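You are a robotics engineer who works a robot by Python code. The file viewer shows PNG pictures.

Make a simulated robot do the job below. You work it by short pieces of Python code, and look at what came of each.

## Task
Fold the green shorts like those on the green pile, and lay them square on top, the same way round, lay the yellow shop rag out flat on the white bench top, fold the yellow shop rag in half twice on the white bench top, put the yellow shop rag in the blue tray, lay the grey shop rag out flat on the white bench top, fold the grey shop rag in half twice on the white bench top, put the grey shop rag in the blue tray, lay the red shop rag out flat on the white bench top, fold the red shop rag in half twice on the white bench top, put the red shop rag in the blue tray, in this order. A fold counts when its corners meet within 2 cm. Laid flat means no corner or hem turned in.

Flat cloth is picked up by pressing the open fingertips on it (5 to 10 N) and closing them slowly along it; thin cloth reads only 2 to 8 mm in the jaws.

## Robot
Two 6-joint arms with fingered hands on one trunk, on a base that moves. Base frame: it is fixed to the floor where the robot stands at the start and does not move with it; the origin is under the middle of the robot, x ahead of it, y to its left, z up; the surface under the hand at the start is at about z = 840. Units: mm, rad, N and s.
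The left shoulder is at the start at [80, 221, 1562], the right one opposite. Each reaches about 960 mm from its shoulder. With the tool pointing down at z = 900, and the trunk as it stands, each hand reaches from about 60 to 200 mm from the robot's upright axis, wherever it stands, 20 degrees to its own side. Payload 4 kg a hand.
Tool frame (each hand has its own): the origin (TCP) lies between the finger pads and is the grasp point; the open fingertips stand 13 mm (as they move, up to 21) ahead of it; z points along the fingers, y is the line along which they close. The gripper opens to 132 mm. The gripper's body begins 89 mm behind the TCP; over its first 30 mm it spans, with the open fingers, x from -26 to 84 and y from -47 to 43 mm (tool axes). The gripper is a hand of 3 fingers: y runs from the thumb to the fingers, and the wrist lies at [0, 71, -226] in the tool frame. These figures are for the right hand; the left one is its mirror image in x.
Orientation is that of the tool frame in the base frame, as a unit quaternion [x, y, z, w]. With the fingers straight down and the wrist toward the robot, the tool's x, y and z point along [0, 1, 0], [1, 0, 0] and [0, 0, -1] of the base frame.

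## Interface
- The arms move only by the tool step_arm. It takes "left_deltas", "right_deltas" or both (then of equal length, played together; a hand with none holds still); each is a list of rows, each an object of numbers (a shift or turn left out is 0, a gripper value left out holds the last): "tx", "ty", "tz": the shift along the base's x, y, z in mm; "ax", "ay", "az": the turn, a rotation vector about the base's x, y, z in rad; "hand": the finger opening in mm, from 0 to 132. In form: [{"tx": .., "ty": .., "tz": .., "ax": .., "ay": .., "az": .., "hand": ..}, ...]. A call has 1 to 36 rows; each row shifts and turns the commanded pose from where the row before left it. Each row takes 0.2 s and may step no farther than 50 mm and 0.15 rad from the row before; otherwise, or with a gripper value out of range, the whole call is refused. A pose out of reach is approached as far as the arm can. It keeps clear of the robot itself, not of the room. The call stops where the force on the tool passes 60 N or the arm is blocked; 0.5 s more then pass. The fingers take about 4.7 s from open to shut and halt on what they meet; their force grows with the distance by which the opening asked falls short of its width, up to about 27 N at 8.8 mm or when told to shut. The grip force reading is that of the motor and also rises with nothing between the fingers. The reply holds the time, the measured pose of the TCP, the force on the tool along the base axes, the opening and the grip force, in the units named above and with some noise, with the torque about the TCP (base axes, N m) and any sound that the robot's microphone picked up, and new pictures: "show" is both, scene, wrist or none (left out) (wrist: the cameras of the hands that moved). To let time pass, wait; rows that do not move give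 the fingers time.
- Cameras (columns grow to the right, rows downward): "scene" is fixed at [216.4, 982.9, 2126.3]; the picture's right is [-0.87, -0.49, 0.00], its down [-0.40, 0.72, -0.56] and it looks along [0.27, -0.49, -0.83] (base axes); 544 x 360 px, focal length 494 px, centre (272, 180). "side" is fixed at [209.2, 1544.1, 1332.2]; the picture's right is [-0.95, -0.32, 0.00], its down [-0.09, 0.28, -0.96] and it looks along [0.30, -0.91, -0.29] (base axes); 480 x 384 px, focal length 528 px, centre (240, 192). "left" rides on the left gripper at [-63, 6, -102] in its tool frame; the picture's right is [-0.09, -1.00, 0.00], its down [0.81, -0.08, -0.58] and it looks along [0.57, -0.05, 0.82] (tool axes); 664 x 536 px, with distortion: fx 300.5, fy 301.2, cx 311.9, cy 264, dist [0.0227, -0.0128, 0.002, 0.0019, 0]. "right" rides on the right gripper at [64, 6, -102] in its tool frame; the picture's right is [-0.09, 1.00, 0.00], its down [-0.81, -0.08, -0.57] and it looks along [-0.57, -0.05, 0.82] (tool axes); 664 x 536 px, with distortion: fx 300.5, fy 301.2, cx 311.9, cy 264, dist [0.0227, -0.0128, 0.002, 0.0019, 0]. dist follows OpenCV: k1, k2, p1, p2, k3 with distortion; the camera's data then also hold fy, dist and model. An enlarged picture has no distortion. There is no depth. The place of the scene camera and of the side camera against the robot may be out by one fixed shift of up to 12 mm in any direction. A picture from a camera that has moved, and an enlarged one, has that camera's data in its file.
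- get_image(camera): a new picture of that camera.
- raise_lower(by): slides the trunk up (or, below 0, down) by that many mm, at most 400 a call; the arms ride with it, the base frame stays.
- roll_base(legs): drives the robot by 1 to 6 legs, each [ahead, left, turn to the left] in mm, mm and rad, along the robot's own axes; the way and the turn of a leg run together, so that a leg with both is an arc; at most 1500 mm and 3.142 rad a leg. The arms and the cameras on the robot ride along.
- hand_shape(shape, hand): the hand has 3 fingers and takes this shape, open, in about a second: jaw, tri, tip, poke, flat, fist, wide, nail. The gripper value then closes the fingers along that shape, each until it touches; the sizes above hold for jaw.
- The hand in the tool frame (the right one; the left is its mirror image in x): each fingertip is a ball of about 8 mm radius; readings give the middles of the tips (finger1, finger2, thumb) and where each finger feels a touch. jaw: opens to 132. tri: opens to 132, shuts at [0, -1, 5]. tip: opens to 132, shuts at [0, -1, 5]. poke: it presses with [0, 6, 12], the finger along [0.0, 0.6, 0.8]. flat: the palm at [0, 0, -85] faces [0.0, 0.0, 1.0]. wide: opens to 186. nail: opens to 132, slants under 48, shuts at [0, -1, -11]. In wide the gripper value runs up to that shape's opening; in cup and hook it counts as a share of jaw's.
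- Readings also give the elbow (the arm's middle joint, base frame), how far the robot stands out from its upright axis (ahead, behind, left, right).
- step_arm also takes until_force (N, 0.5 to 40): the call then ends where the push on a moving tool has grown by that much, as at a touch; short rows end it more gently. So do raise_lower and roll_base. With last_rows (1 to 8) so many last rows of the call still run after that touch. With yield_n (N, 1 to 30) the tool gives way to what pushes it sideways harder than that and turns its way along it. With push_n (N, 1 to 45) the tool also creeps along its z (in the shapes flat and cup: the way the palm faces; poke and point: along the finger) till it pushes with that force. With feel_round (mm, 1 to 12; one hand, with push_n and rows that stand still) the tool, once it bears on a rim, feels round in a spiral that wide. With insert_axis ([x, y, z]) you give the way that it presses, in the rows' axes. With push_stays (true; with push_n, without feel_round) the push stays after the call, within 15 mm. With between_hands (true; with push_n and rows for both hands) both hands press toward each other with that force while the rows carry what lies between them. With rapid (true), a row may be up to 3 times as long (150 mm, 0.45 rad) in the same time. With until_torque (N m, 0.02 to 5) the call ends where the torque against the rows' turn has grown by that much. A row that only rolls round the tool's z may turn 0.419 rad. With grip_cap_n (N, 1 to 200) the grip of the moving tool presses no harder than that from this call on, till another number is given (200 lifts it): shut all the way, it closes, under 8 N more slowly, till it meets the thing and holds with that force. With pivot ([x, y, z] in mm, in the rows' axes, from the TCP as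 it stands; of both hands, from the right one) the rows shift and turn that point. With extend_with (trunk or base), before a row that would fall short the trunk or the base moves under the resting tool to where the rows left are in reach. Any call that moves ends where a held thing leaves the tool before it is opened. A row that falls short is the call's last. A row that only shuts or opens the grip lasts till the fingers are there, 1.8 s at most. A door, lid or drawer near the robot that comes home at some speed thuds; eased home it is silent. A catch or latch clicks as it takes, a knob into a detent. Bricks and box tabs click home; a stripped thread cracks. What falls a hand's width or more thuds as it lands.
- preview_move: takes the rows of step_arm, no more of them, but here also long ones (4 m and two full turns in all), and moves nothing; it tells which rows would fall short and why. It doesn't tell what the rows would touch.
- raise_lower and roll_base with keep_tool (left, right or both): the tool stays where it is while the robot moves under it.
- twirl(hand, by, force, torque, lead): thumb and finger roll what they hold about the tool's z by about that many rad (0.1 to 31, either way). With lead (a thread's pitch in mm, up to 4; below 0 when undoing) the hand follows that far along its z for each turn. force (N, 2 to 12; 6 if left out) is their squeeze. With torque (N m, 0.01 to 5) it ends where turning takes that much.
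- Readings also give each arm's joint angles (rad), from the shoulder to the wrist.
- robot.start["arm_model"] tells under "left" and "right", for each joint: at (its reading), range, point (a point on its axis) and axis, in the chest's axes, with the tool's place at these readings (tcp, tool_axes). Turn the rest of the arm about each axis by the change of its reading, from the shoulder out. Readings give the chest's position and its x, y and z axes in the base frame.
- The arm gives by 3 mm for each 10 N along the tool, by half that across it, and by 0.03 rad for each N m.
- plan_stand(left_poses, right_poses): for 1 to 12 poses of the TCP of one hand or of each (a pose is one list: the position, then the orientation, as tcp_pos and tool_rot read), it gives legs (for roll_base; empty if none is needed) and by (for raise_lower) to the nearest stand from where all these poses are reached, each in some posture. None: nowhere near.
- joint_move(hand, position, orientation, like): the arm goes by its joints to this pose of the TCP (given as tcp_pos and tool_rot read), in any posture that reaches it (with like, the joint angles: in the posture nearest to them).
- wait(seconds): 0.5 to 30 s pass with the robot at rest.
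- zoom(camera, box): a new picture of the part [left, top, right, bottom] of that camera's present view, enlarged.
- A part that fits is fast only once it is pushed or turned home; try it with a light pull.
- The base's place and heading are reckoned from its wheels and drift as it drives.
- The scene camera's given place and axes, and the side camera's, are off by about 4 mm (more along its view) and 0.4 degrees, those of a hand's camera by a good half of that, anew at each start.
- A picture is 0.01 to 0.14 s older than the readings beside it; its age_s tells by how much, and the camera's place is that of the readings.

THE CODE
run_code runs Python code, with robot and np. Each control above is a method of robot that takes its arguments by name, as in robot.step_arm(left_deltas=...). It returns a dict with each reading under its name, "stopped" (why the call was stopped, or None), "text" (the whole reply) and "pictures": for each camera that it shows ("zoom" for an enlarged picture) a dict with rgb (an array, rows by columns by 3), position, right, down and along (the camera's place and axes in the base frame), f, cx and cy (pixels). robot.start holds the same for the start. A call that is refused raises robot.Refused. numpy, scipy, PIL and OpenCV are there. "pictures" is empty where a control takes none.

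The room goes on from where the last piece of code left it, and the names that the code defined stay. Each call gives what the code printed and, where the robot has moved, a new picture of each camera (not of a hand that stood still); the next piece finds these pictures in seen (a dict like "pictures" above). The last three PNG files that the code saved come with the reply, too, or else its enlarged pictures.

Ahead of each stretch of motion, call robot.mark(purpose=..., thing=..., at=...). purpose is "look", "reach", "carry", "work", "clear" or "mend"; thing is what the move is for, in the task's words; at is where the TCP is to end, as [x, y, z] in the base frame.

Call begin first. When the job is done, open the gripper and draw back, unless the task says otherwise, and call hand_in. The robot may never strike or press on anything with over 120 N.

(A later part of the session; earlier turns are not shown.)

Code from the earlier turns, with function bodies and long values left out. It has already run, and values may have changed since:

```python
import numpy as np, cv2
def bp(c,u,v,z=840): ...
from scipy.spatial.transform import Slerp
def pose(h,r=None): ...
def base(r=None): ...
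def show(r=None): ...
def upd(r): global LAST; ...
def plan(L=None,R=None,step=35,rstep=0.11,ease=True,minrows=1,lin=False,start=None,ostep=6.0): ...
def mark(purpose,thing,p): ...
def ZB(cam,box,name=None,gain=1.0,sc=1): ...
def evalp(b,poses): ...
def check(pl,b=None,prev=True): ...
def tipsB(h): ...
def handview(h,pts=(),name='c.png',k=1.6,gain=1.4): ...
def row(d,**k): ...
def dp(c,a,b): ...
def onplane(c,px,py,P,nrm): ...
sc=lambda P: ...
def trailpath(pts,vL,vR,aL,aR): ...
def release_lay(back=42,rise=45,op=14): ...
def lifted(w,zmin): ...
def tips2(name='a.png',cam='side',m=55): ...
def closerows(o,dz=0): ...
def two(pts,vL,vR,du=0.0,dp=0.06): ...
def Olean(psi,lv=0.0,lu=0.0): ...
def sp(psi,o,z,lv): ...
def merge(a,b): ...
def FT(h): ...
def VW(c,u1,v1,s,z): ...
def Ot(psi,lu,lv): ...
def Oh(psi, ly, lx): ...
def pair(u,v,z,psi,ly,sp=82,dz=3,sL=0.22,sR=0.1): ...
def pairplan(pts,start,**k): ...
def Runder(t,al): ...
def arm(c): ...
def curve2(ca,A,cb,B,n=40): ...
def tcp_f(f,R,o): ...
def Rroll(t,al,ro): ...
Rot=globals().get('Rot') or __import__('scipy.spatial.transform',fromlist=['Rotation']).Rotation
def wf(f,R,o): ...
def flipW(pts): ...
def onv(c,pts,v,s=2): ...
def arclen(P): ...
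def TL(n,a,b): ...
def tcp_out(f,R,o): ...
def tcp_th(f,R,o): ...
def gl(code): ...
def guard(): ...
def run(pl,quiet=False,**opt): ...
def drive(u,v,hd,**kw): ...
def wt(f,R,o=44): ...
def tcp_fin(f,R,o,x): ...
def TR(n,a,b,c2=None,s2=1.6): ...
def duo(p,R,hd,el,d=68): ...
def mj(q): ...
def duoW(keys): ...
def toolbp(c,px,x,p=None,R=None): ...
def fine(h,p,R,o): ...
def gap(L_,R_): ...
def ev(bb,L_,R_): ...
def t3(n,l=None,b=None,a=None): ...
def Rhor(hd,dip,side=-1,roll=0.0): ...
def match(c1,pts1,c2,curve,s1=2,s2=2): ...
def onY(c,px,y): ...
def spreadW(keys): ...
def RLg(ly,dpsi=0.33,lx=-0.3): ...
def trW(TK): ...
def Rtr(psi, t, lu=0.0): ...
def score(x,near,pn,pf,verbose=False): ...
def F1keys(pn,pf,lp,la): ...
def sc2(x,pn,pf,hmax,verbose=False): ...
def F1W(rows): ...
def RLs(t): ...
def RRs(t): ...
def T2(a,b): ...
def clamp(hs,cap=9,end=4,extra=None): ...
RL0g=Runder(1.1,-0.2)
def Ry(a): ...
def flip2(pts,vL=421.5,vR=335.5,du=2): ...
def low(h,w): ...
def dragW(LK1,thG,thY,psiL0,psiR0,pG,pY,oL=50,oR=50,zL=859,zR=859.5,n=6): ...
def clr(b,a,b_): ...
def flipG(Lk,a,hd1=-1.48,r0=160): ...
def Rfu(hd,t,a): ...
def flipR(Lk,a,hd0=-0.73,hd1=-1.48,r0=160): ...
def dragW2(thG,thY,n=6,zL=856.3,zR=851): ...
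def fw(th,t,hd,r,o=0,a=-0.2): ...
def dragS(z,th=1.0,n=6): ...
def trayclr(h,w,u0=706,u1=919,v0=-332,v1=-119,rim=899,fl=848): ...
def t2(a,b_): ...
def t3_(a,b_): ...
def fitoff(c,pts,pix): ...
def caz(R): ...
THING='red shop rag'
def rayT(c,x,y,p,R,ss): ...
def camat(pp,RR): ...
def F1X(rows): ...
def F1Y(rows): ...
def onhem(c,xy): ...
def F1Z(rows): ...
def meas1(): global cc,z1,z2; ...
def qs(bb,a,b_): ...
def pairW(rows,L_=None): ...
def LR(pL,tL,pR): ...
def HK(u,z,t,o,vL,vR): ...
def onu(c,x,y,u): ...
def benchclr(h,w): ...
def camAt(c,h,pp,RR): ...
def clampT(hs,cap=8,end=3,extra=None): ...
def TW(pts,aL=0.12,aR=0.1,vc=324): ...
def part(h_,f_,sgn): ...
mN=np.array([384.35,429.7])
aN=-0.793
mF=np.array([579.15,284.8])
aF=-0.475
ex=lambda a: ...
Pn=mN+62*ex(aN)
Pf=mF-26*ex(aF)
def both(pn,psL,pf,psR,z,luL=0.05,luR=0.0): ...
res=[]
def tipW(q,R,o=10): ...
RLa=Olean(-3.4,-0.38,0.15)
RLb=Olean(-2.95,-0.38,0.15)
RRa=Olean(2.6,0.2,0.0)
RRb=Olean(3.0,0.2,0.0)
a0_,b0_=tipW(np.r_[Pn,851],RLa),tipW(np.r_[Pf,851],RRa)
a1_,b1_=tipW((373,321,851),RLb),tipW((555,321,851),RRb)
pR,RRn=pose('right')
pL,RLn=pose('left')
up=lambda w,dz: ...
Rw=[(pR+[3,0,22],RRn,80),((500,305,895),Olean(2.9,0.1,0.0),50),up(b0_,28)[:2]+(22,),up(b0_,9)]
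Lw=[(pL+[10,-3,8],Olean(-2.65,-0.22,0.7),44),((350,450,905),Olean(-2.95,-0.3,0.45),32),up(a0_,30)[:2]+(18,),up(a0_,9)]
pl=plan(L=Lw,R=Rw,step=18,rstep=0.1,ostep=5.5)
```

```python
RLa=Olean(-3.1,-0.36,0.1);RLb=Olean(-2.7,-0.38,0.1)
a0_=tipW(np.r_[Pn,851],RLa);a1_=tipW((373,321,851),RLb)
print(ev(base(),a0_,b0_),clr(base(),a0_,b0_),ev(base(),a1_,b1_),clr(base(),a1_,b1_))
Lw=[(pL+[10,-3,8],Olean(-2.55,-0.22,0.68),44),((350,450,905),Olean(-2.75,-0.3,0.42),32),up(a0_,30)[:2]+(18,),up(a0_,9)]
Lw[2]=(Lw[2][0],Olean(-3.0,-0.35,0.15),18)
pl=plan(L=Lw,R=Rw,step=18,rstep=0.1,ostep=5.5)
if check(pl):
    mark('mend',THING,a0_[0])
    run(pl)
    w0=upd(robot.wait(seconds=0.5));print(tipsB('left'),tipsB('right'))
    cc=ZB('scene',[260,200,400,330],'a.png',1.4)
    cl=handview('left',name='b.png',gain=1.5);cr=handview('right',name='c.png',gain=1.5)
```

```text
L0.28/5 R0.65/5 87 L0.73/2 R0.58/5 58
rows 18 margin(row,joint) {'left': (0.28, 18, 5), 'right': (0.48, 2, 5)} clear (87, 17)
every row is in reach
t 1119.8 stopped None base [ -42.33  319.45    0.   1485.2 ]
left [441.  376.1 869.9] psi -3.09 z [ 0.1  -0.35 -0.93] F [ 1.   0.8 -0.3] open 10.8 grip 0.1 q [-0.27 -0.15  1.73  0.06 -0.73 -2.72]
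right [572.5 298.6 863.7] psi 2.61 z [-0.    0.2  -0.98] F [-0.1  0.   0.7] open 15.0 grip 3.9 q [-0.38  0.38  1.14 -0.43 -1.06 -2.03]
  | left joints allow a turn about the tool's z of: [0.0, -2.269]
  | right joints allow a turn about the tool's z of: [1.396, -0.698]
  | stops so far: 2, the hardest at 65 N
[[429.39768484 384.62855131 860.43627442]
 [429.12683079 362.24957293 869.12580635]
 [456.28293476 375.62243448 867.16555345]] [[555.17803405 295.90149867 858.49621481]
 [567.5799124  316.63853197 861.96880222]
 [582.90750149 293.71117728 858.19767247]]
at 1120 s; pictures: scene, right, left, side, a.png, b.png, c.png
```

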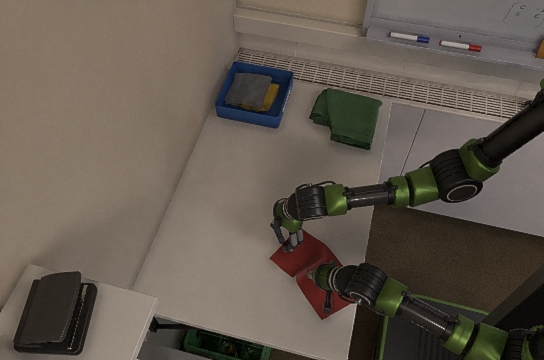

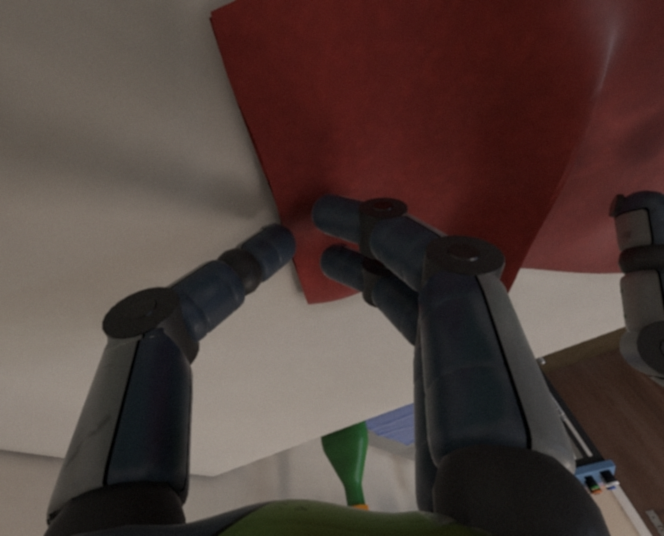

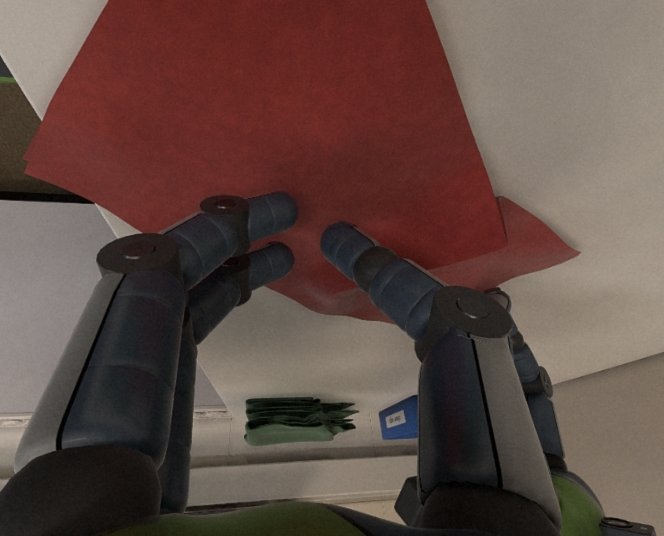

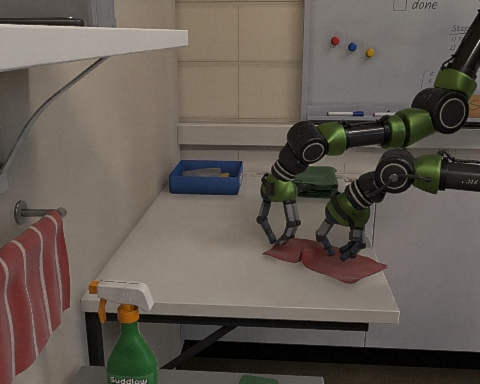

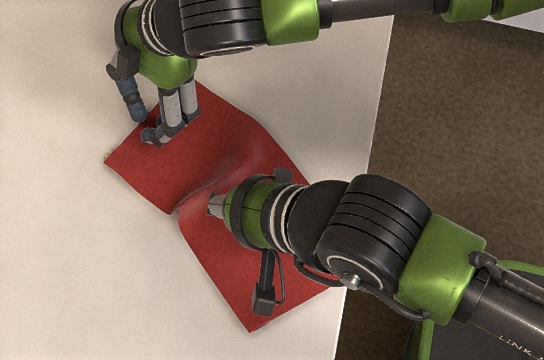

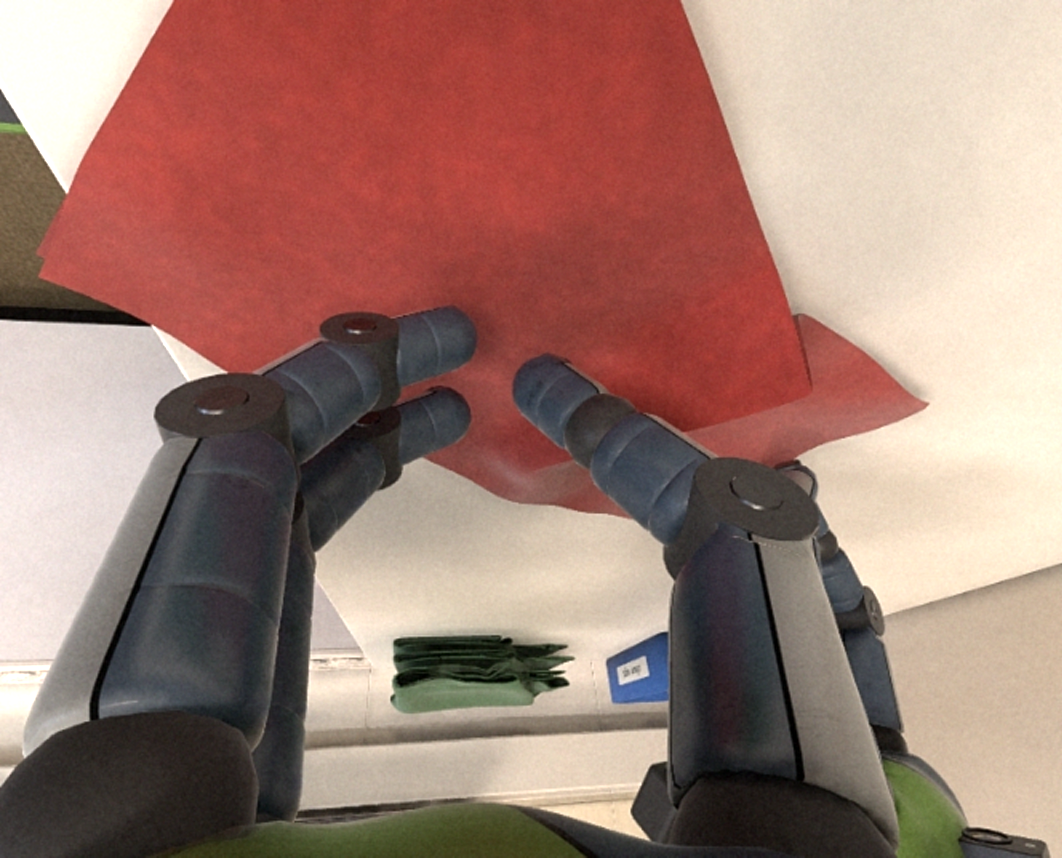

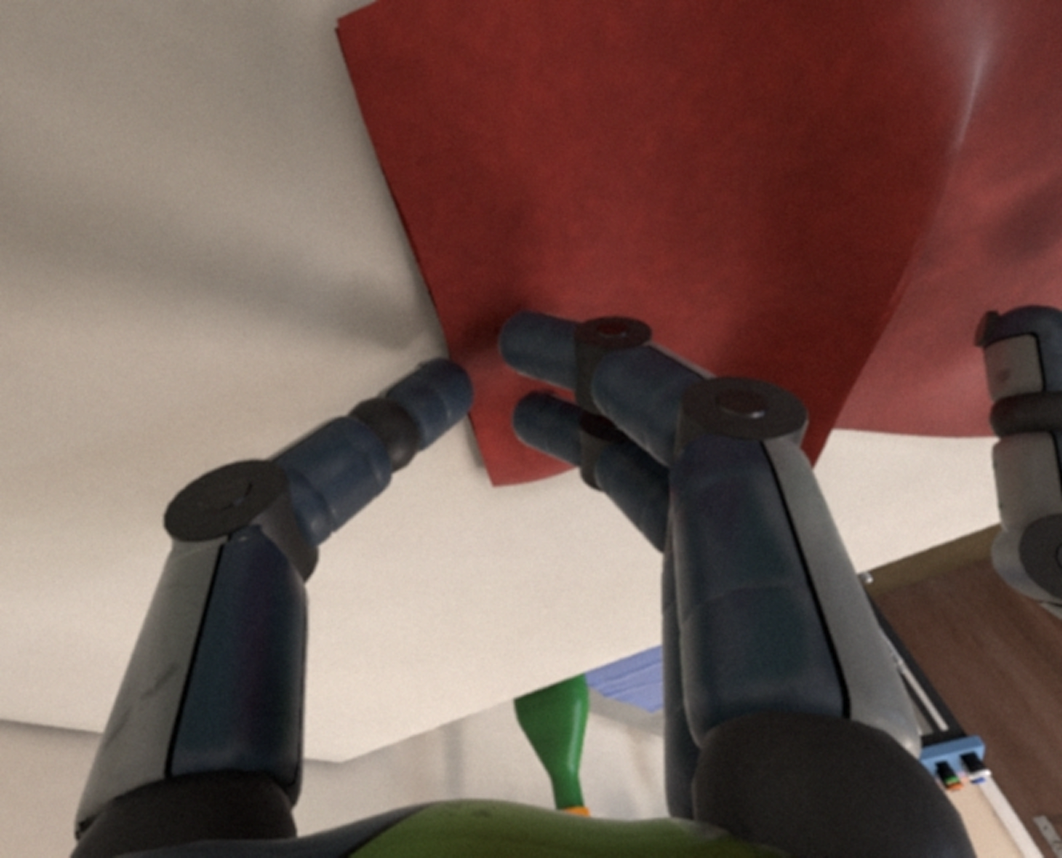

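```python
RRa=Olean(2.6,0.2,0.16);RRb=Olean(2.95,0.2,0.16)
a0_=tipW(np.r_[Pn,851.5],RLa,10);b0_=tipW((551,299,851.5),RRa,10)
pl=plan(L=[a0_],R=[b0_],step=4,rstep=0.06);run(pl,quiet=True)
r=upd(robot.step_arm(left_deltas=[{},{},{}],right_deltas=[{},{},{}],push_n=3.5))
show();tl=tipsB('left');tr_=tipsB('right');print(tl,tr_)
print(w0['left_mean force'],w0['right_mean force'],r['left_wrist_force'],r['right_wrist_force'])
```

```text
t 1122.8 stopped None base [ -43.69  319.38    0.   1485.3 ]
left [440.7 375.5 859.7] psi -3.08 z [ 0.09 -0.35 -0.93] F [0.3 0.3 2.9] open 10.3 grip 0.0 q [-0.28 -0.14  1.7   0.05 -0.7  -2.71]
right [567.5 301.7 858. ] psi 2.59 z [ 0.16  0.2  -0.97] F [-0.1 -0.6  3.4] open 9.2 grip 0.2 q [-0.42  0.28  1.23 -0.57 -0.95 -1.88]
  | left joints allow a turn about the tool's z of: [0.175, -2.269]
  | right joints allow a turn about the tool's z of: [5.236, -0.698]
  | stops so far: 2, the hardest at 65 N
[[429.25261417 384.85542138 850.90067469]
 [428.76580837 361.54682295 858.88267064]
 [455.78994658 375.13567961 856.60914279]] [[553.60781018 298.45064234 849.58654567]
 [562.63507364 318.30144013 854.88601182]
 [580.19406335 294.65861201 854.68964751]]
[0.7, 1.1, -0.21] [-0.01, 0.07, 0.37] [0.2, 0.4, 2.9] [0.0, -0.6, 3.4]
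at 1123 s; pictures: scene, right, left, side
```

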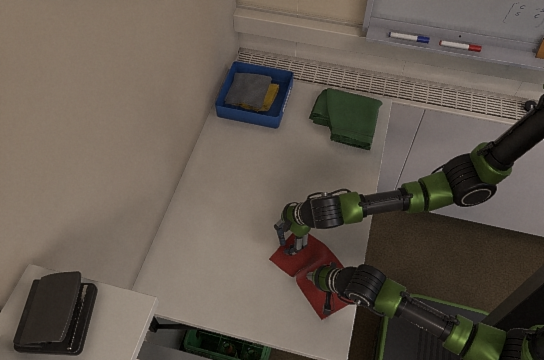

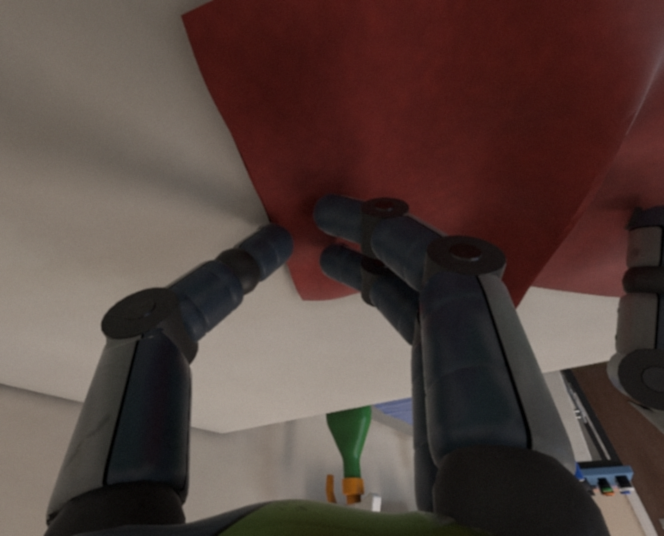

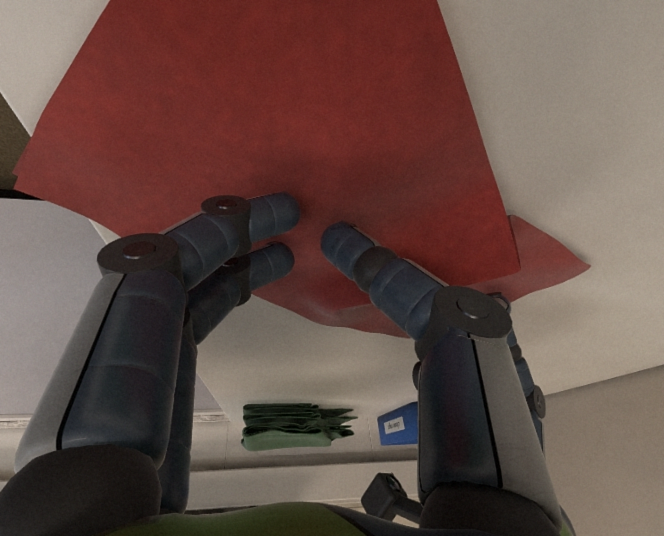

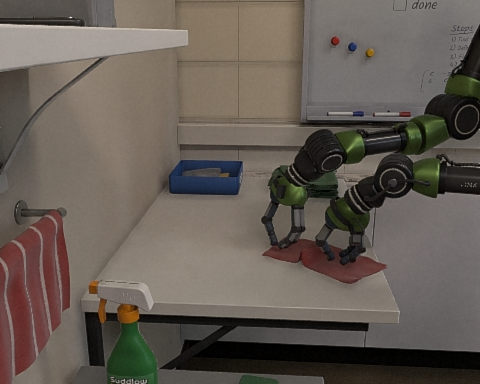

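```python
SLa=Slerp([0,1],Rot.from_matrix([pose('left')[1],RLb]));SRa=Slerp([0,1],Rot.from_matrix([pose('right')[1],RRb]))
zl=tl[:,2].min();zr=tr_[:,2].min()
Lw=[];Rw=[]
for s,ang,D,c_ in((0.15,-0.58,168,(492,341)),(0.35,-0.47,175,(490,338)),(0.6,-0.28,176.5,(486,331)),(0.82,-0.1,177,(477,325)),(1,0.0,177.5,(464,321))):
    c_=np.array(c_,float)
    Lw.append(tipW(np.r_[c_-ex(ang)*D/2,zl],SLa(s).as_matrix(),10));Rw.append(tipW(np.r_[c_+ex(ang)*D/2,zr],SRa(s).as_matrix(),10))
pl=plan(L=Lw,R=Rw,step=7,rstep=0.05)
if check(pl):
    mark('work',THING,Lw[-1][0])
    run(pl,push_n=3.5)
    print(tipsB('left'),tipsB('right'))
    cc=ZB('scene',[260,200,400,330],'a.png',1.4)
    cs=ZB('side',[260,200,410,320],'b.png',1.3)
    cl=handview('left',name='c.png',gain=1.5)
```

```text
rows 15 margin(row,joint) {'left': (0.28, 0, 5), 'right': (0.77, 9, 5)} clear (38, 15)
every row is in reach
t 1126.3 stopped None base [ -43.15  319.45    0.   1485.2 ]
left [392.  319.3 858.7] psi -2.72 z [ 0.1  -0.36 -0.93] F [0.8 0.6 2.6] open 9.7 grip 0.0 q [-0.56 -0.17  1.74 -0.42 -0.97 -1.88]
right [567.9 328.5 858.4] psi 2.94 z [ 0.16  0.2  -0.97] F [ 0.7 -0.3  3.7] open 8.7 grip 0.0 q [-0.44  0.26  1.23 -0.45 -0.75 -2.21]
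  | left joints allow a turn about the tool's z of: [0.698, -0.873]
  | right joints allow a turn about the tool's z of: [5.585, -0.349]
  | stops so far: 2, the hardest at 65 N
[[376.48892481 322.84250727 849.88542248]
 [385.93526633 302.07145639 859.90241191]
 [405.75586837 324.11449964 853.46984017]] [[555.14169365 320.02603297 850.09693757]
 [558.0453472  342.39525529 853.85947511]
 [582.40738144 326.0288507  856.30326084]]
at 1127 s; pictures: scene, right, left, side, a.png, b.png, c.png
```

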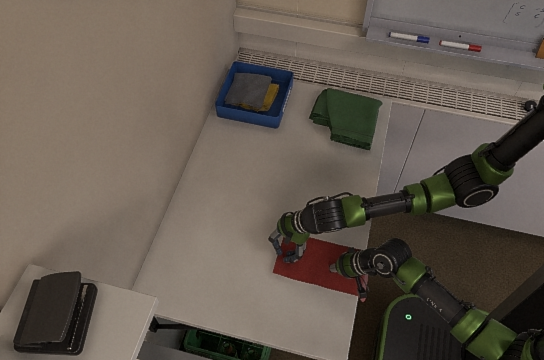

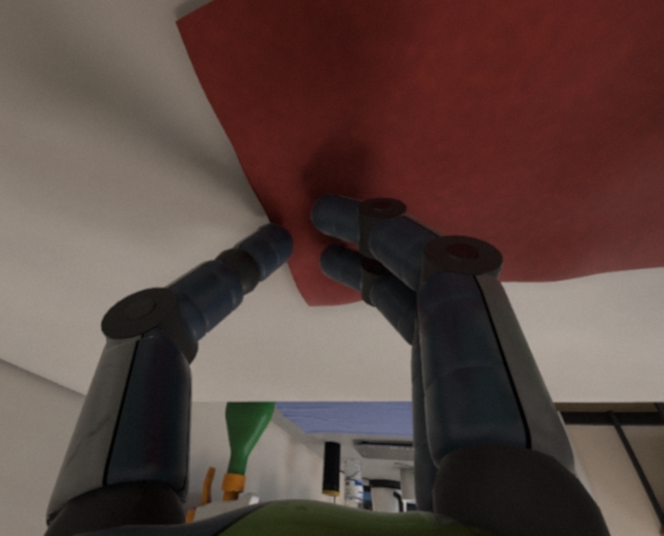

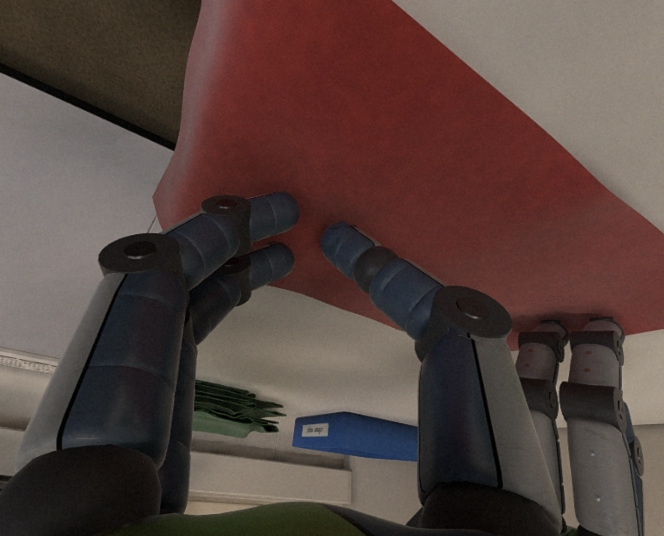

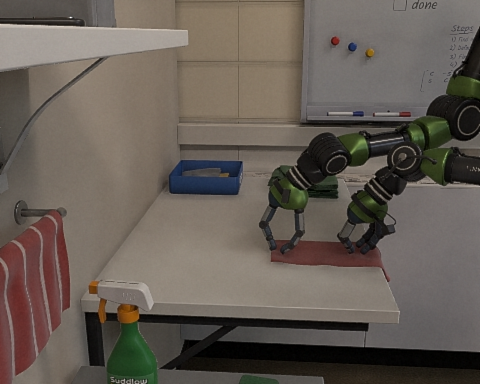

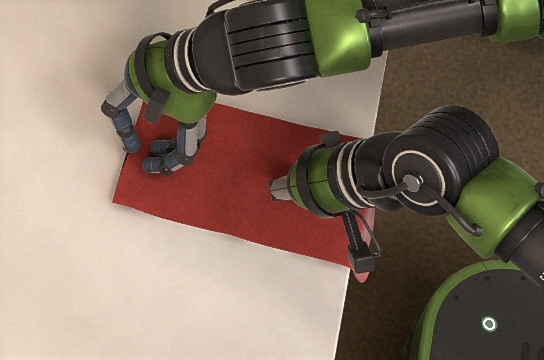

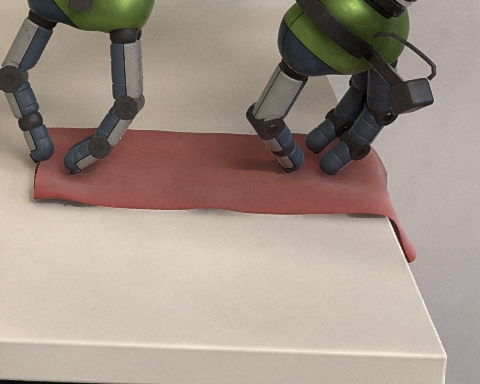

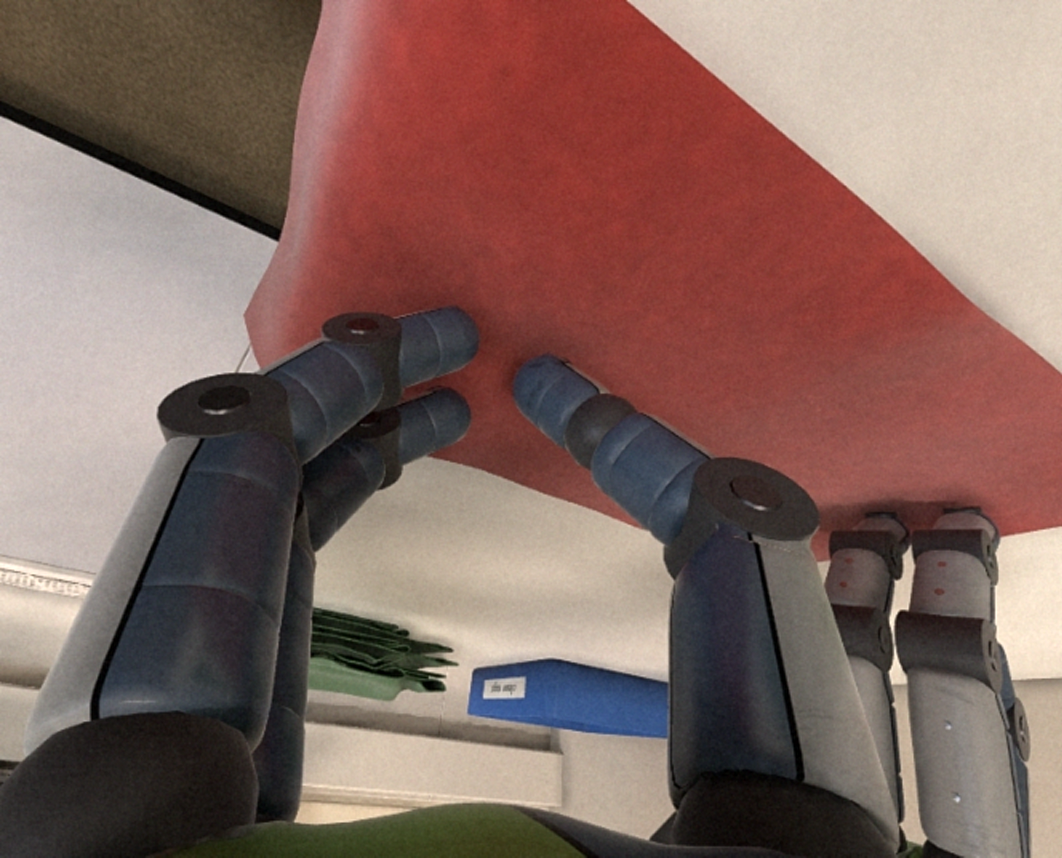

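```python
C=arm(cc);print(bp(C,113,203,845),bp(C,350,266,845),bp(C,372,138,845),bp(C,145,100,845))
pL,RLn=pose('left');pR,RRn=pose('right')
def HF(u,z,t,o,vL,vR): return wf(np.array([u,vL,z],float),Runder(t,-0.2),o),wf(np.array([u,vR,z],float),Runder(t,0.12),o)
a,b_=HF(292,798,1.15,50,366,276)
Lw=[(pL+[0,2,16],RLn,12),((375,350,900),Olean(-2.85,-0.33,0.35),22),((335,375,905),Olean(-3.0,-0.28,0.68),34),((305,376,875),Runder(1.0,-0.22),44),a]
Rw=[(pR+[0,-2,16],RRn,12),((510,285,912),Olean(3.0,0.2,0.36),22),((410,262,915),Olean(3.08,0.17,0.66),34),((322,265,885),Runder(0.98,0.14),44),b_]
pl=plan(L=Lw,R=Rw,step=24,rstep=0.1)
print(min(benchclr('left',(p,R.as_matrix(),o)) for p,R,o in list(zip(*pl['left']))[4:]),min(benchclr('right',(p,R.as_matrix(),o)) for p,R,o in list(zip(*pl['right']))[4:]))
print(min(gap((pl['left'][0][i],pl['left'][1][i].as_matrix(),pl['left'][2][i]),(pl['right'][0][i],pl['right'][1][i].as_matrix(),pl['right'][2][i])) for i in range(len(pl['left'][0]))))
ok=check(pl)
```

```text
[590.5 383.1 845. ] [351.4 389.2 845. ] [350.9 248.4 845. ] [586.7 263.8 845. ]
(26.7, 36) (26.5, 36)
(np.float64(33.4), 54, 54)
rows 18 margin(row,joint) {'left': (0.58, 18, 4), 'right': (0.5, 18, 4)} clear (30, 18)
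every row is in reach
at 1127 s; pictures: scene, side
```

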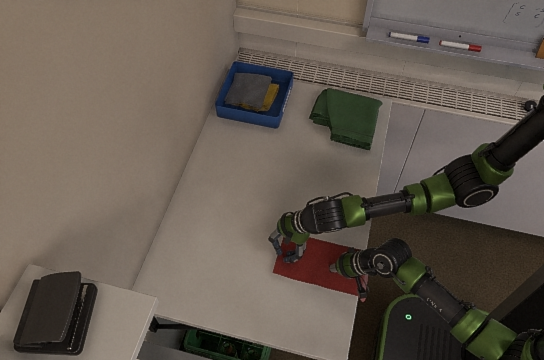

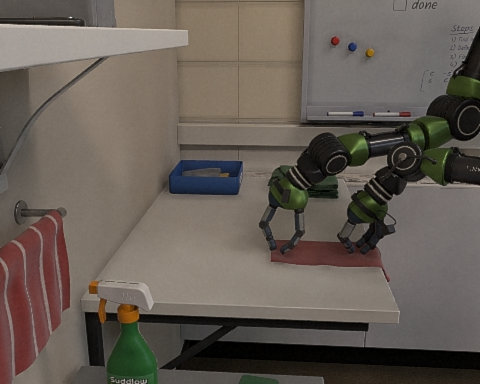

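```python
mark('reach',THING,a[0])
run(pl)
cs=ZB('side',[255,215,425,330],'a.png',1.3)
cl=handview('left',name='b.png',gain=1.6);cr=handview('right',name='c.png',gain=1.6)
```

```text
t 1131.8 stopped None base [ -44.68  319.12    0.   1485.2 ]
left [300.9 364.3 829.6] psi 2.95 z [ 0.89 -0.19 -0.41] F [-2.  -0.2 -0.4] open 49.2 grip 0.1 q [-1.3  -0.34  1.16 -2.1  -1.44 -0.71]
right [300.9 276.7 829.2] psi -3.01 z [ 0.91  0.11 -0.4 ] F [-0.1  2.   1.8] open 48.3 grip 0.2 q [-1.36 -0.3   1.12 -2.   -1.52 -0.78]
  | left joints allow a turn about the tool's z of: [0.873, -4.014]
  | right joints allow a turn about the tool's z of: [4.189, -1.396]
  | stops so far: 2, the hardest at 65 N
at 1132 s; pictures: scene, right, left, side, a.png, b.png, c.png
```

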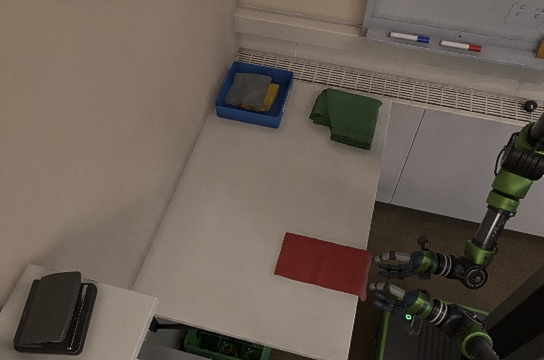

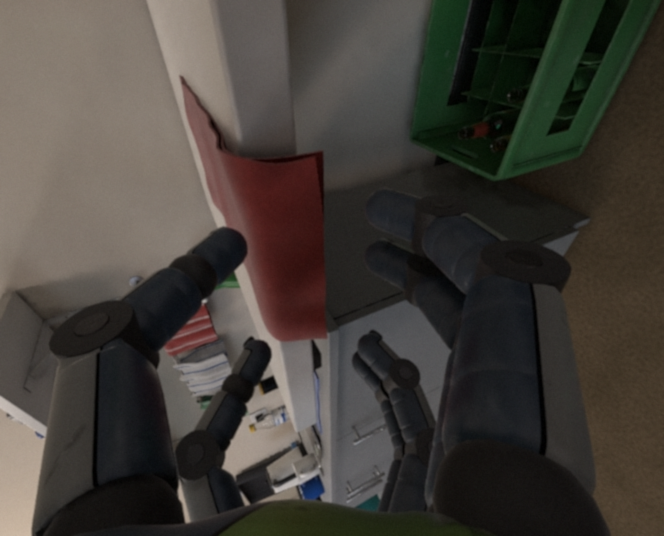

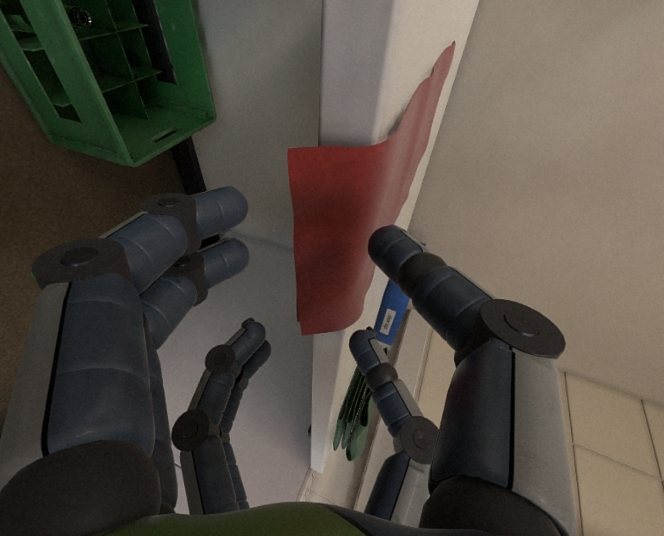

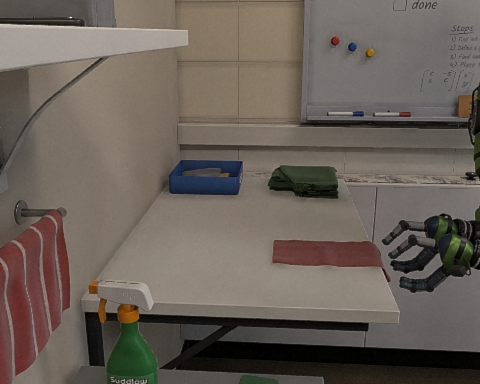

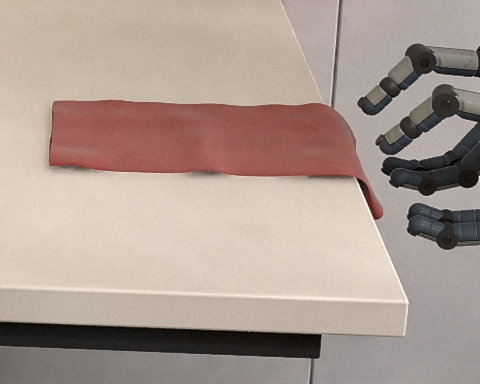

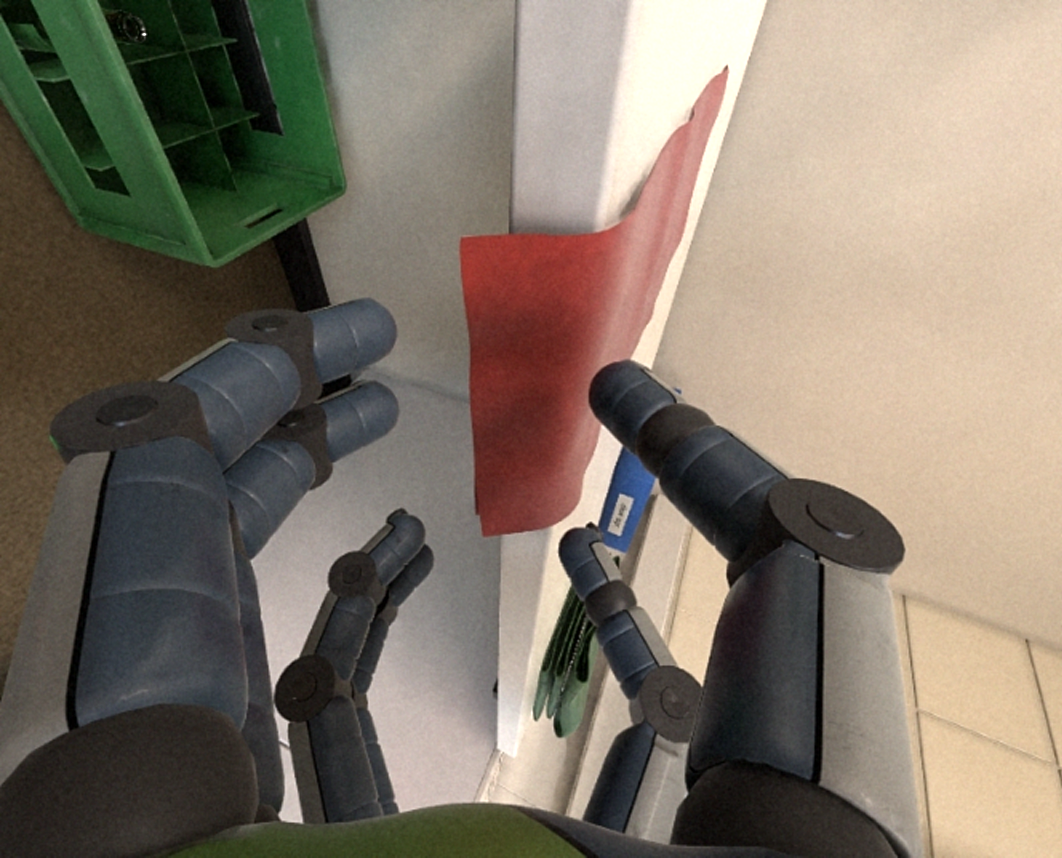

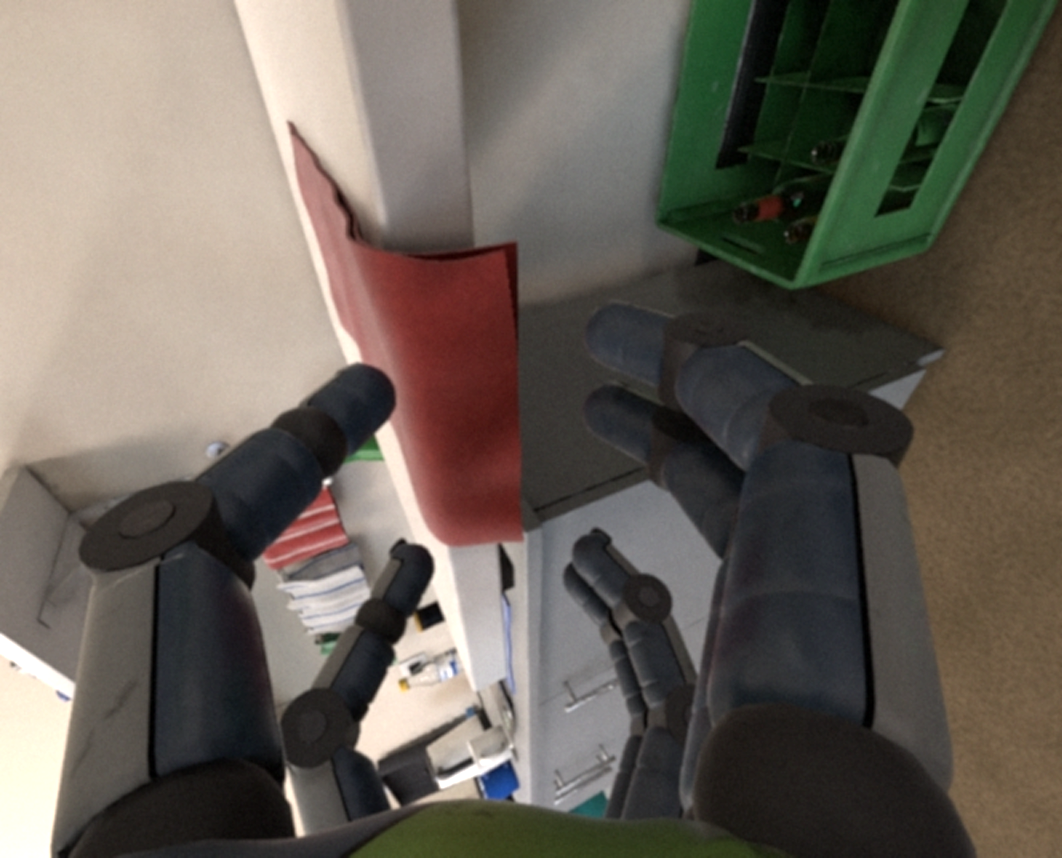

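```python
print('fold corner',T2((460,238),(522,541)),'hem corner top',T2((482,535),(503,251)),'hem corner bottom',T2((476,513),(517,243)))
cc=ZB('scene',[265,220,385,310],'a.png',1.4);C=arm(cc)
z1=ZB('side',[262,228,322,276],'b.png',1.5)
Sd=arm(cs);print(bp(Sd,50,165,843),bp(Sd,53,101,843))
```

```text
fold corner (array([329.6, 388.3, 806.8]), [2.8, 2.8]) hem corner top (array([324.9, 251. , 813.7]), [2.7, 2.7]) hem corner bottom (array([333. , 253.1, 806.2]), [2.3, 2.3])
[586.6 378.5 843. ] [585.4 246.2 843. ]
at 1132 s; pictures: a.png, b.png
```

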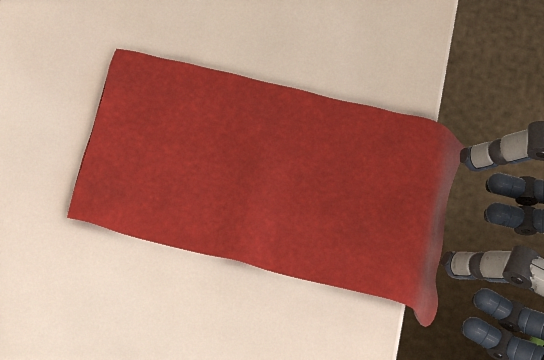

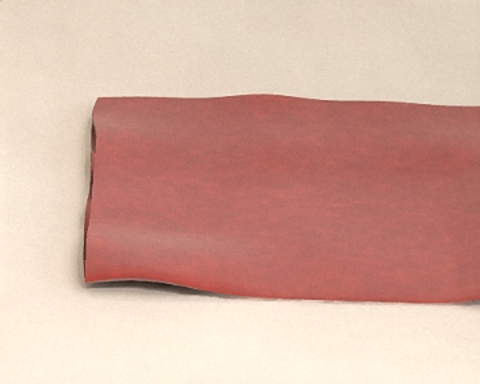

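```python
vL_,vR_=363.5,276.5
P3=[HF(*q,vL_,vR_) for q in((318,789,1.22,54),(344,793,1.27,58),(342,800,1.27,55),(335,807,1.25,48),(330,816,1.2,42),(328,825,1.15,35),(328,835,1.1,28),(328,840,1.1,24))]
pl=plan(L=[w[0] for w in P3],R=[w[1] for w in P3],step=8,rstep=0.06,ostep=5.0)
print(min(benchclr('left',(p,R.as_matrix(),o)) for p,R,o in zip(*pl['left'])),min(benchclr('right',(p,R.as_matrix(),o)) for p,R,o in zip(*pl['right'])))
if check(pl):
    mark('reach',THING,P3[-1][0][0])
    run(pl)
    cs=ZB('side',[350,235,430,299],'a.png',1.4)
    cl=handview('left',name='b.png',gain=1.6);cr=handview('right',name='c.png',gain=1.6)
```

```text
(2.1, 18) (2.7, 0)
rows 16 margin(row,joint) {'left': (0.43, 8, 3), 'right': (0.43, 7, 4)} clear (28, 16)
every row is in reach
t 1135.5 stopped None base [ -44.68  319.12    0.   1485.2 ]
left [333.2 363.5 860.2] psi 2.94 z [ 0.88 -0.17 -0.45] F [-1.7 -0.6 -0.7] open 24.2 grip 0.1 q [-1.08 -0.4   1.36 -2.19 -1.19 -0.76]
right [332.4 276.9 861.2] psi -3.02 z [ 0.89  0.11 -0.45] F [0.2 1.9 0.7] open 25.1 grip 0.1 q [-1.16 -0.37  1.35 -2.08 -1.28 -0.84]
  | left joints allow a turn about the tool's z of: [0.698, -5.236]
  | right joints allow a turn about the tool's z of: [4.363, -0.873]
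  | stops so far: 2, the hardest at 65 N
at 1136 s; pictures: scene, right, left, side, a.png, b.png, c.png
```

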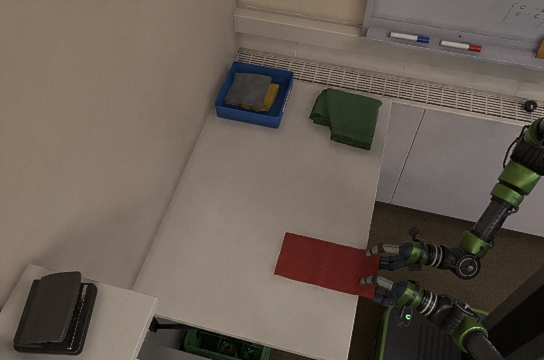

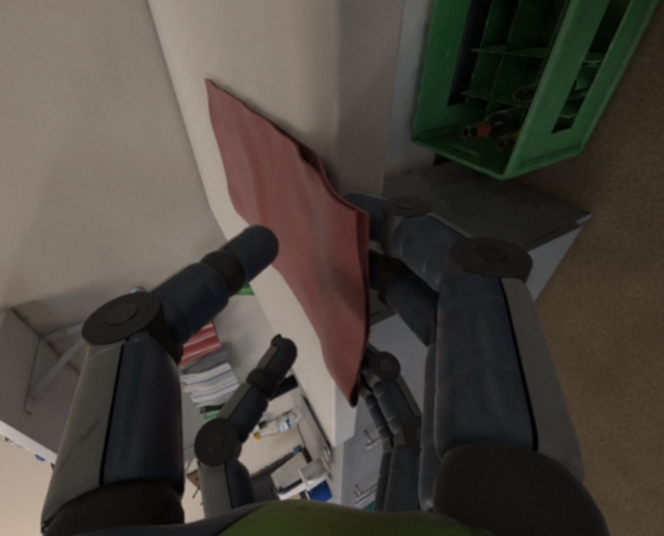

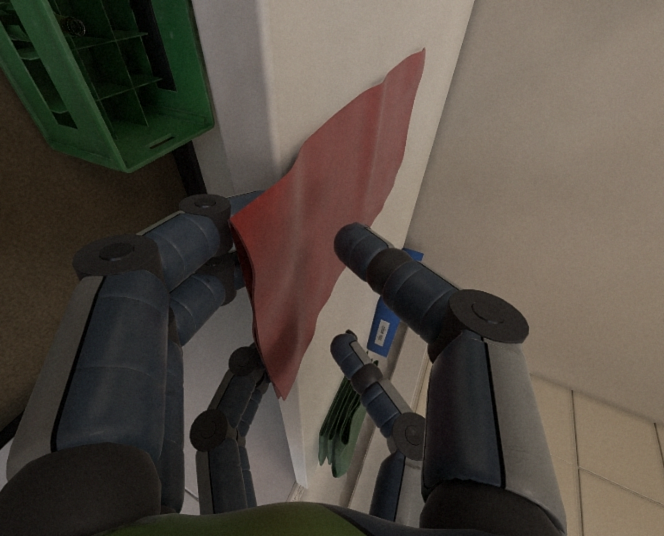

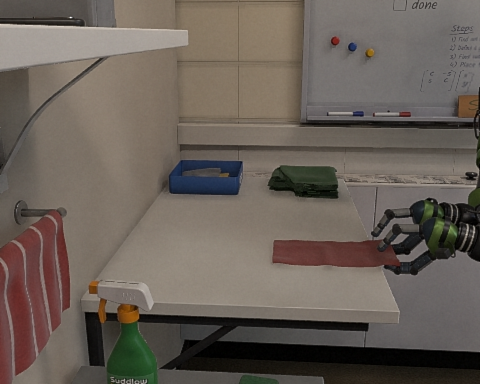

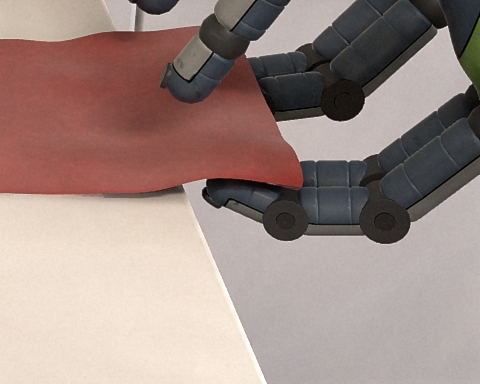

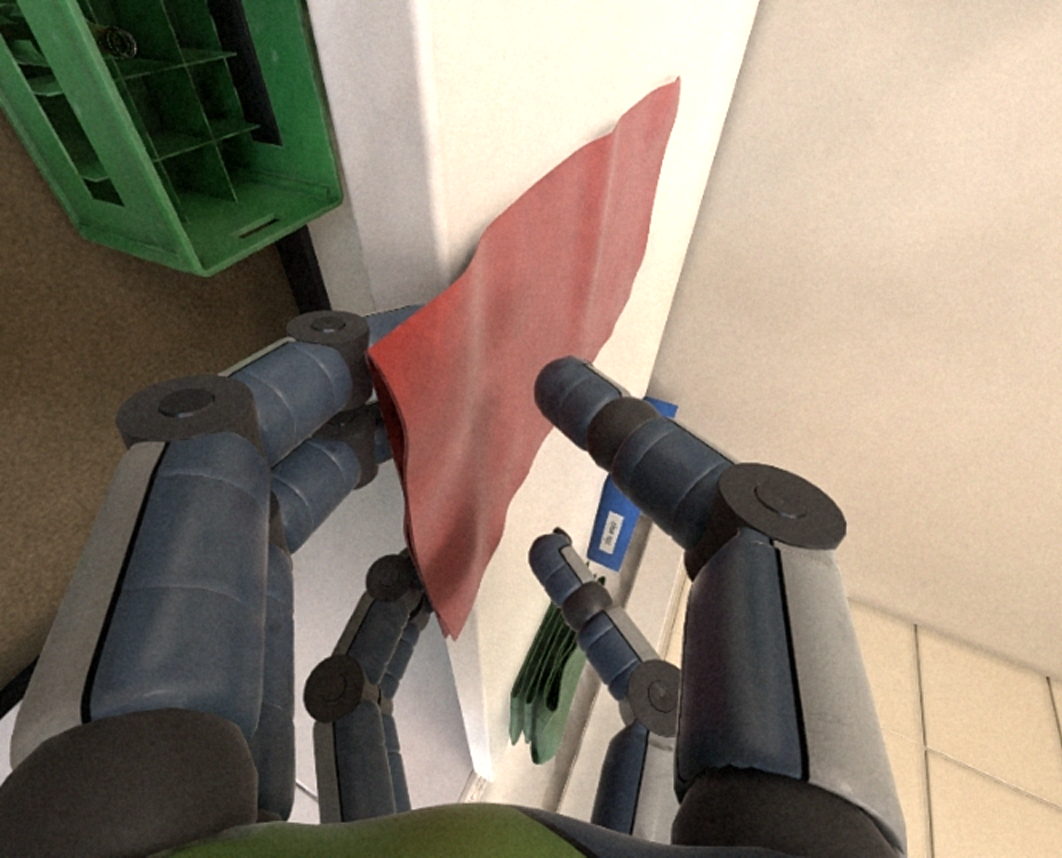

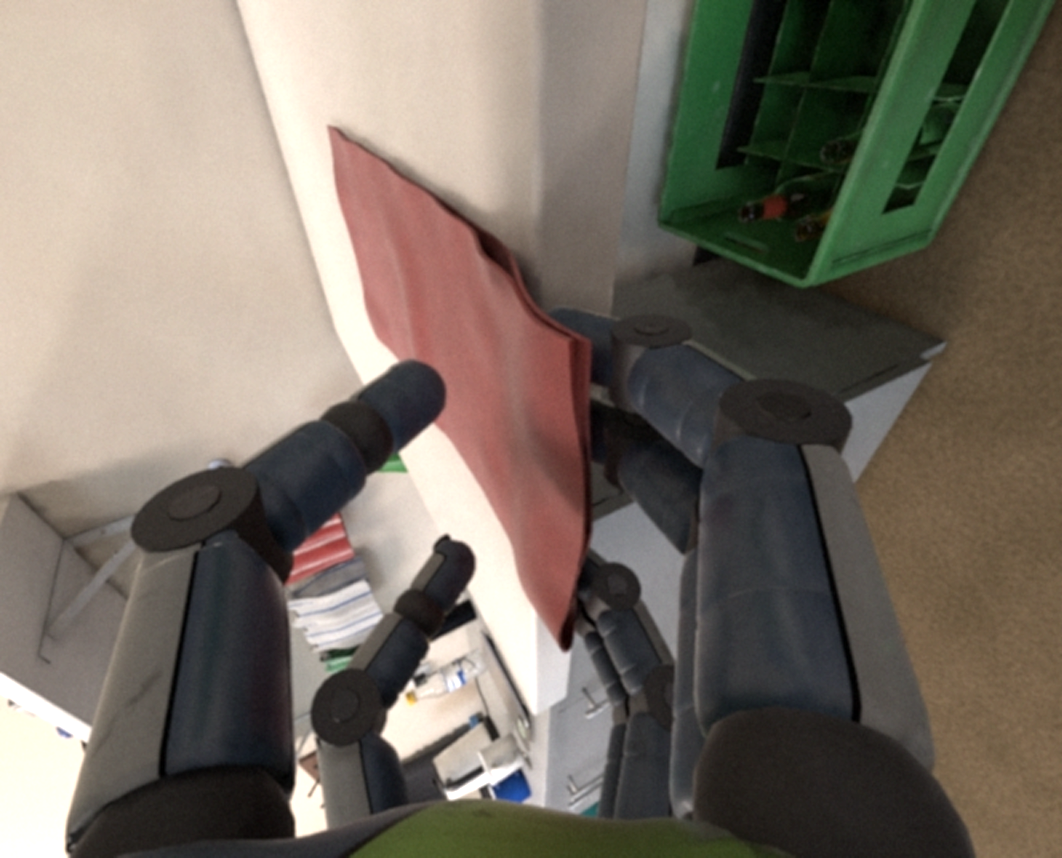

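```python
r=clamp(('left','right'),cap=9,end=3);show()
print(np.round(RL0g,2).tolist(),np.round(Runder(1.1,-0.2),2).tolist())
print(T2((369,352),(567,650)),T2((452,640),(571,340)))
Lw,Rw=flip2([(349,893,-.8),(388,930,-.45),(441,943,-.12),(492,921,.08)],vL=362.5,vR=276,du=0)
pl=plan(L=Lw,R=Rw,step=14,rstep=0.09)
ok=check(pl)
print(min(gap((pl['left'][0][i],pl['left'][1][i].as_matrix(),0),(pl['right'][0][i],pl['right'][1][i].as_matrix(),0)) for i in range(len(pl['left'][0]))))
cs=ZB('side',[350,235,430,299],'a.png',1.4)
```

```text
t 1138.5 stopped None base [ -44.68  319.12    0.   1485.2 ]
left [328.4 363.4 851. ] psi 2.94 z [ 0.88 -0.17 -0.45] F [-1.5  0.3 -0.3] open 0.0 grip 9.0 q [-1.11 -0.39  1.32 -2.18 -1.23 -0.75]
right [327.8 276.6 851.3] psi -3.02 z [ 0.89  0.11 -0.45] F [0.3 2.4 1.5] open 0.0 grip 9.5 q [-1.18 -0.35  1.3  -2.07 -1.32 -0.83]
  | left joints allow a turn about the tool's z of: [0.698, -5.236]
  | right joints allow a turn about the tool's z of: [4.363, -0.873]
  | stops so far: 2, the hardest at 65 N
[[-0.2, -0.44, 0.87], [-0.98, 0.09, -0.18], [0.0, -0.89, -0.45]] [[-0.2, -0.44, 0.87], [-0.98, 0.09, -0.18], [0.0, -0.89, -0.45]]
(array([309.5, 388.9, 846.5]), [2.7, 2.7]) (array([311.1, 251.9, 853.1]), [2.7, 2.7])
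rows 18 margin(row,joint) {'left': (0.15, 18, 5), 'right': (0.23, 18, 5)} clear (26, 5)
every row is in reach
(np.float64(29.8), 54, 54)
at 1139 s; pictures: scene, right, left, side, a.png
```

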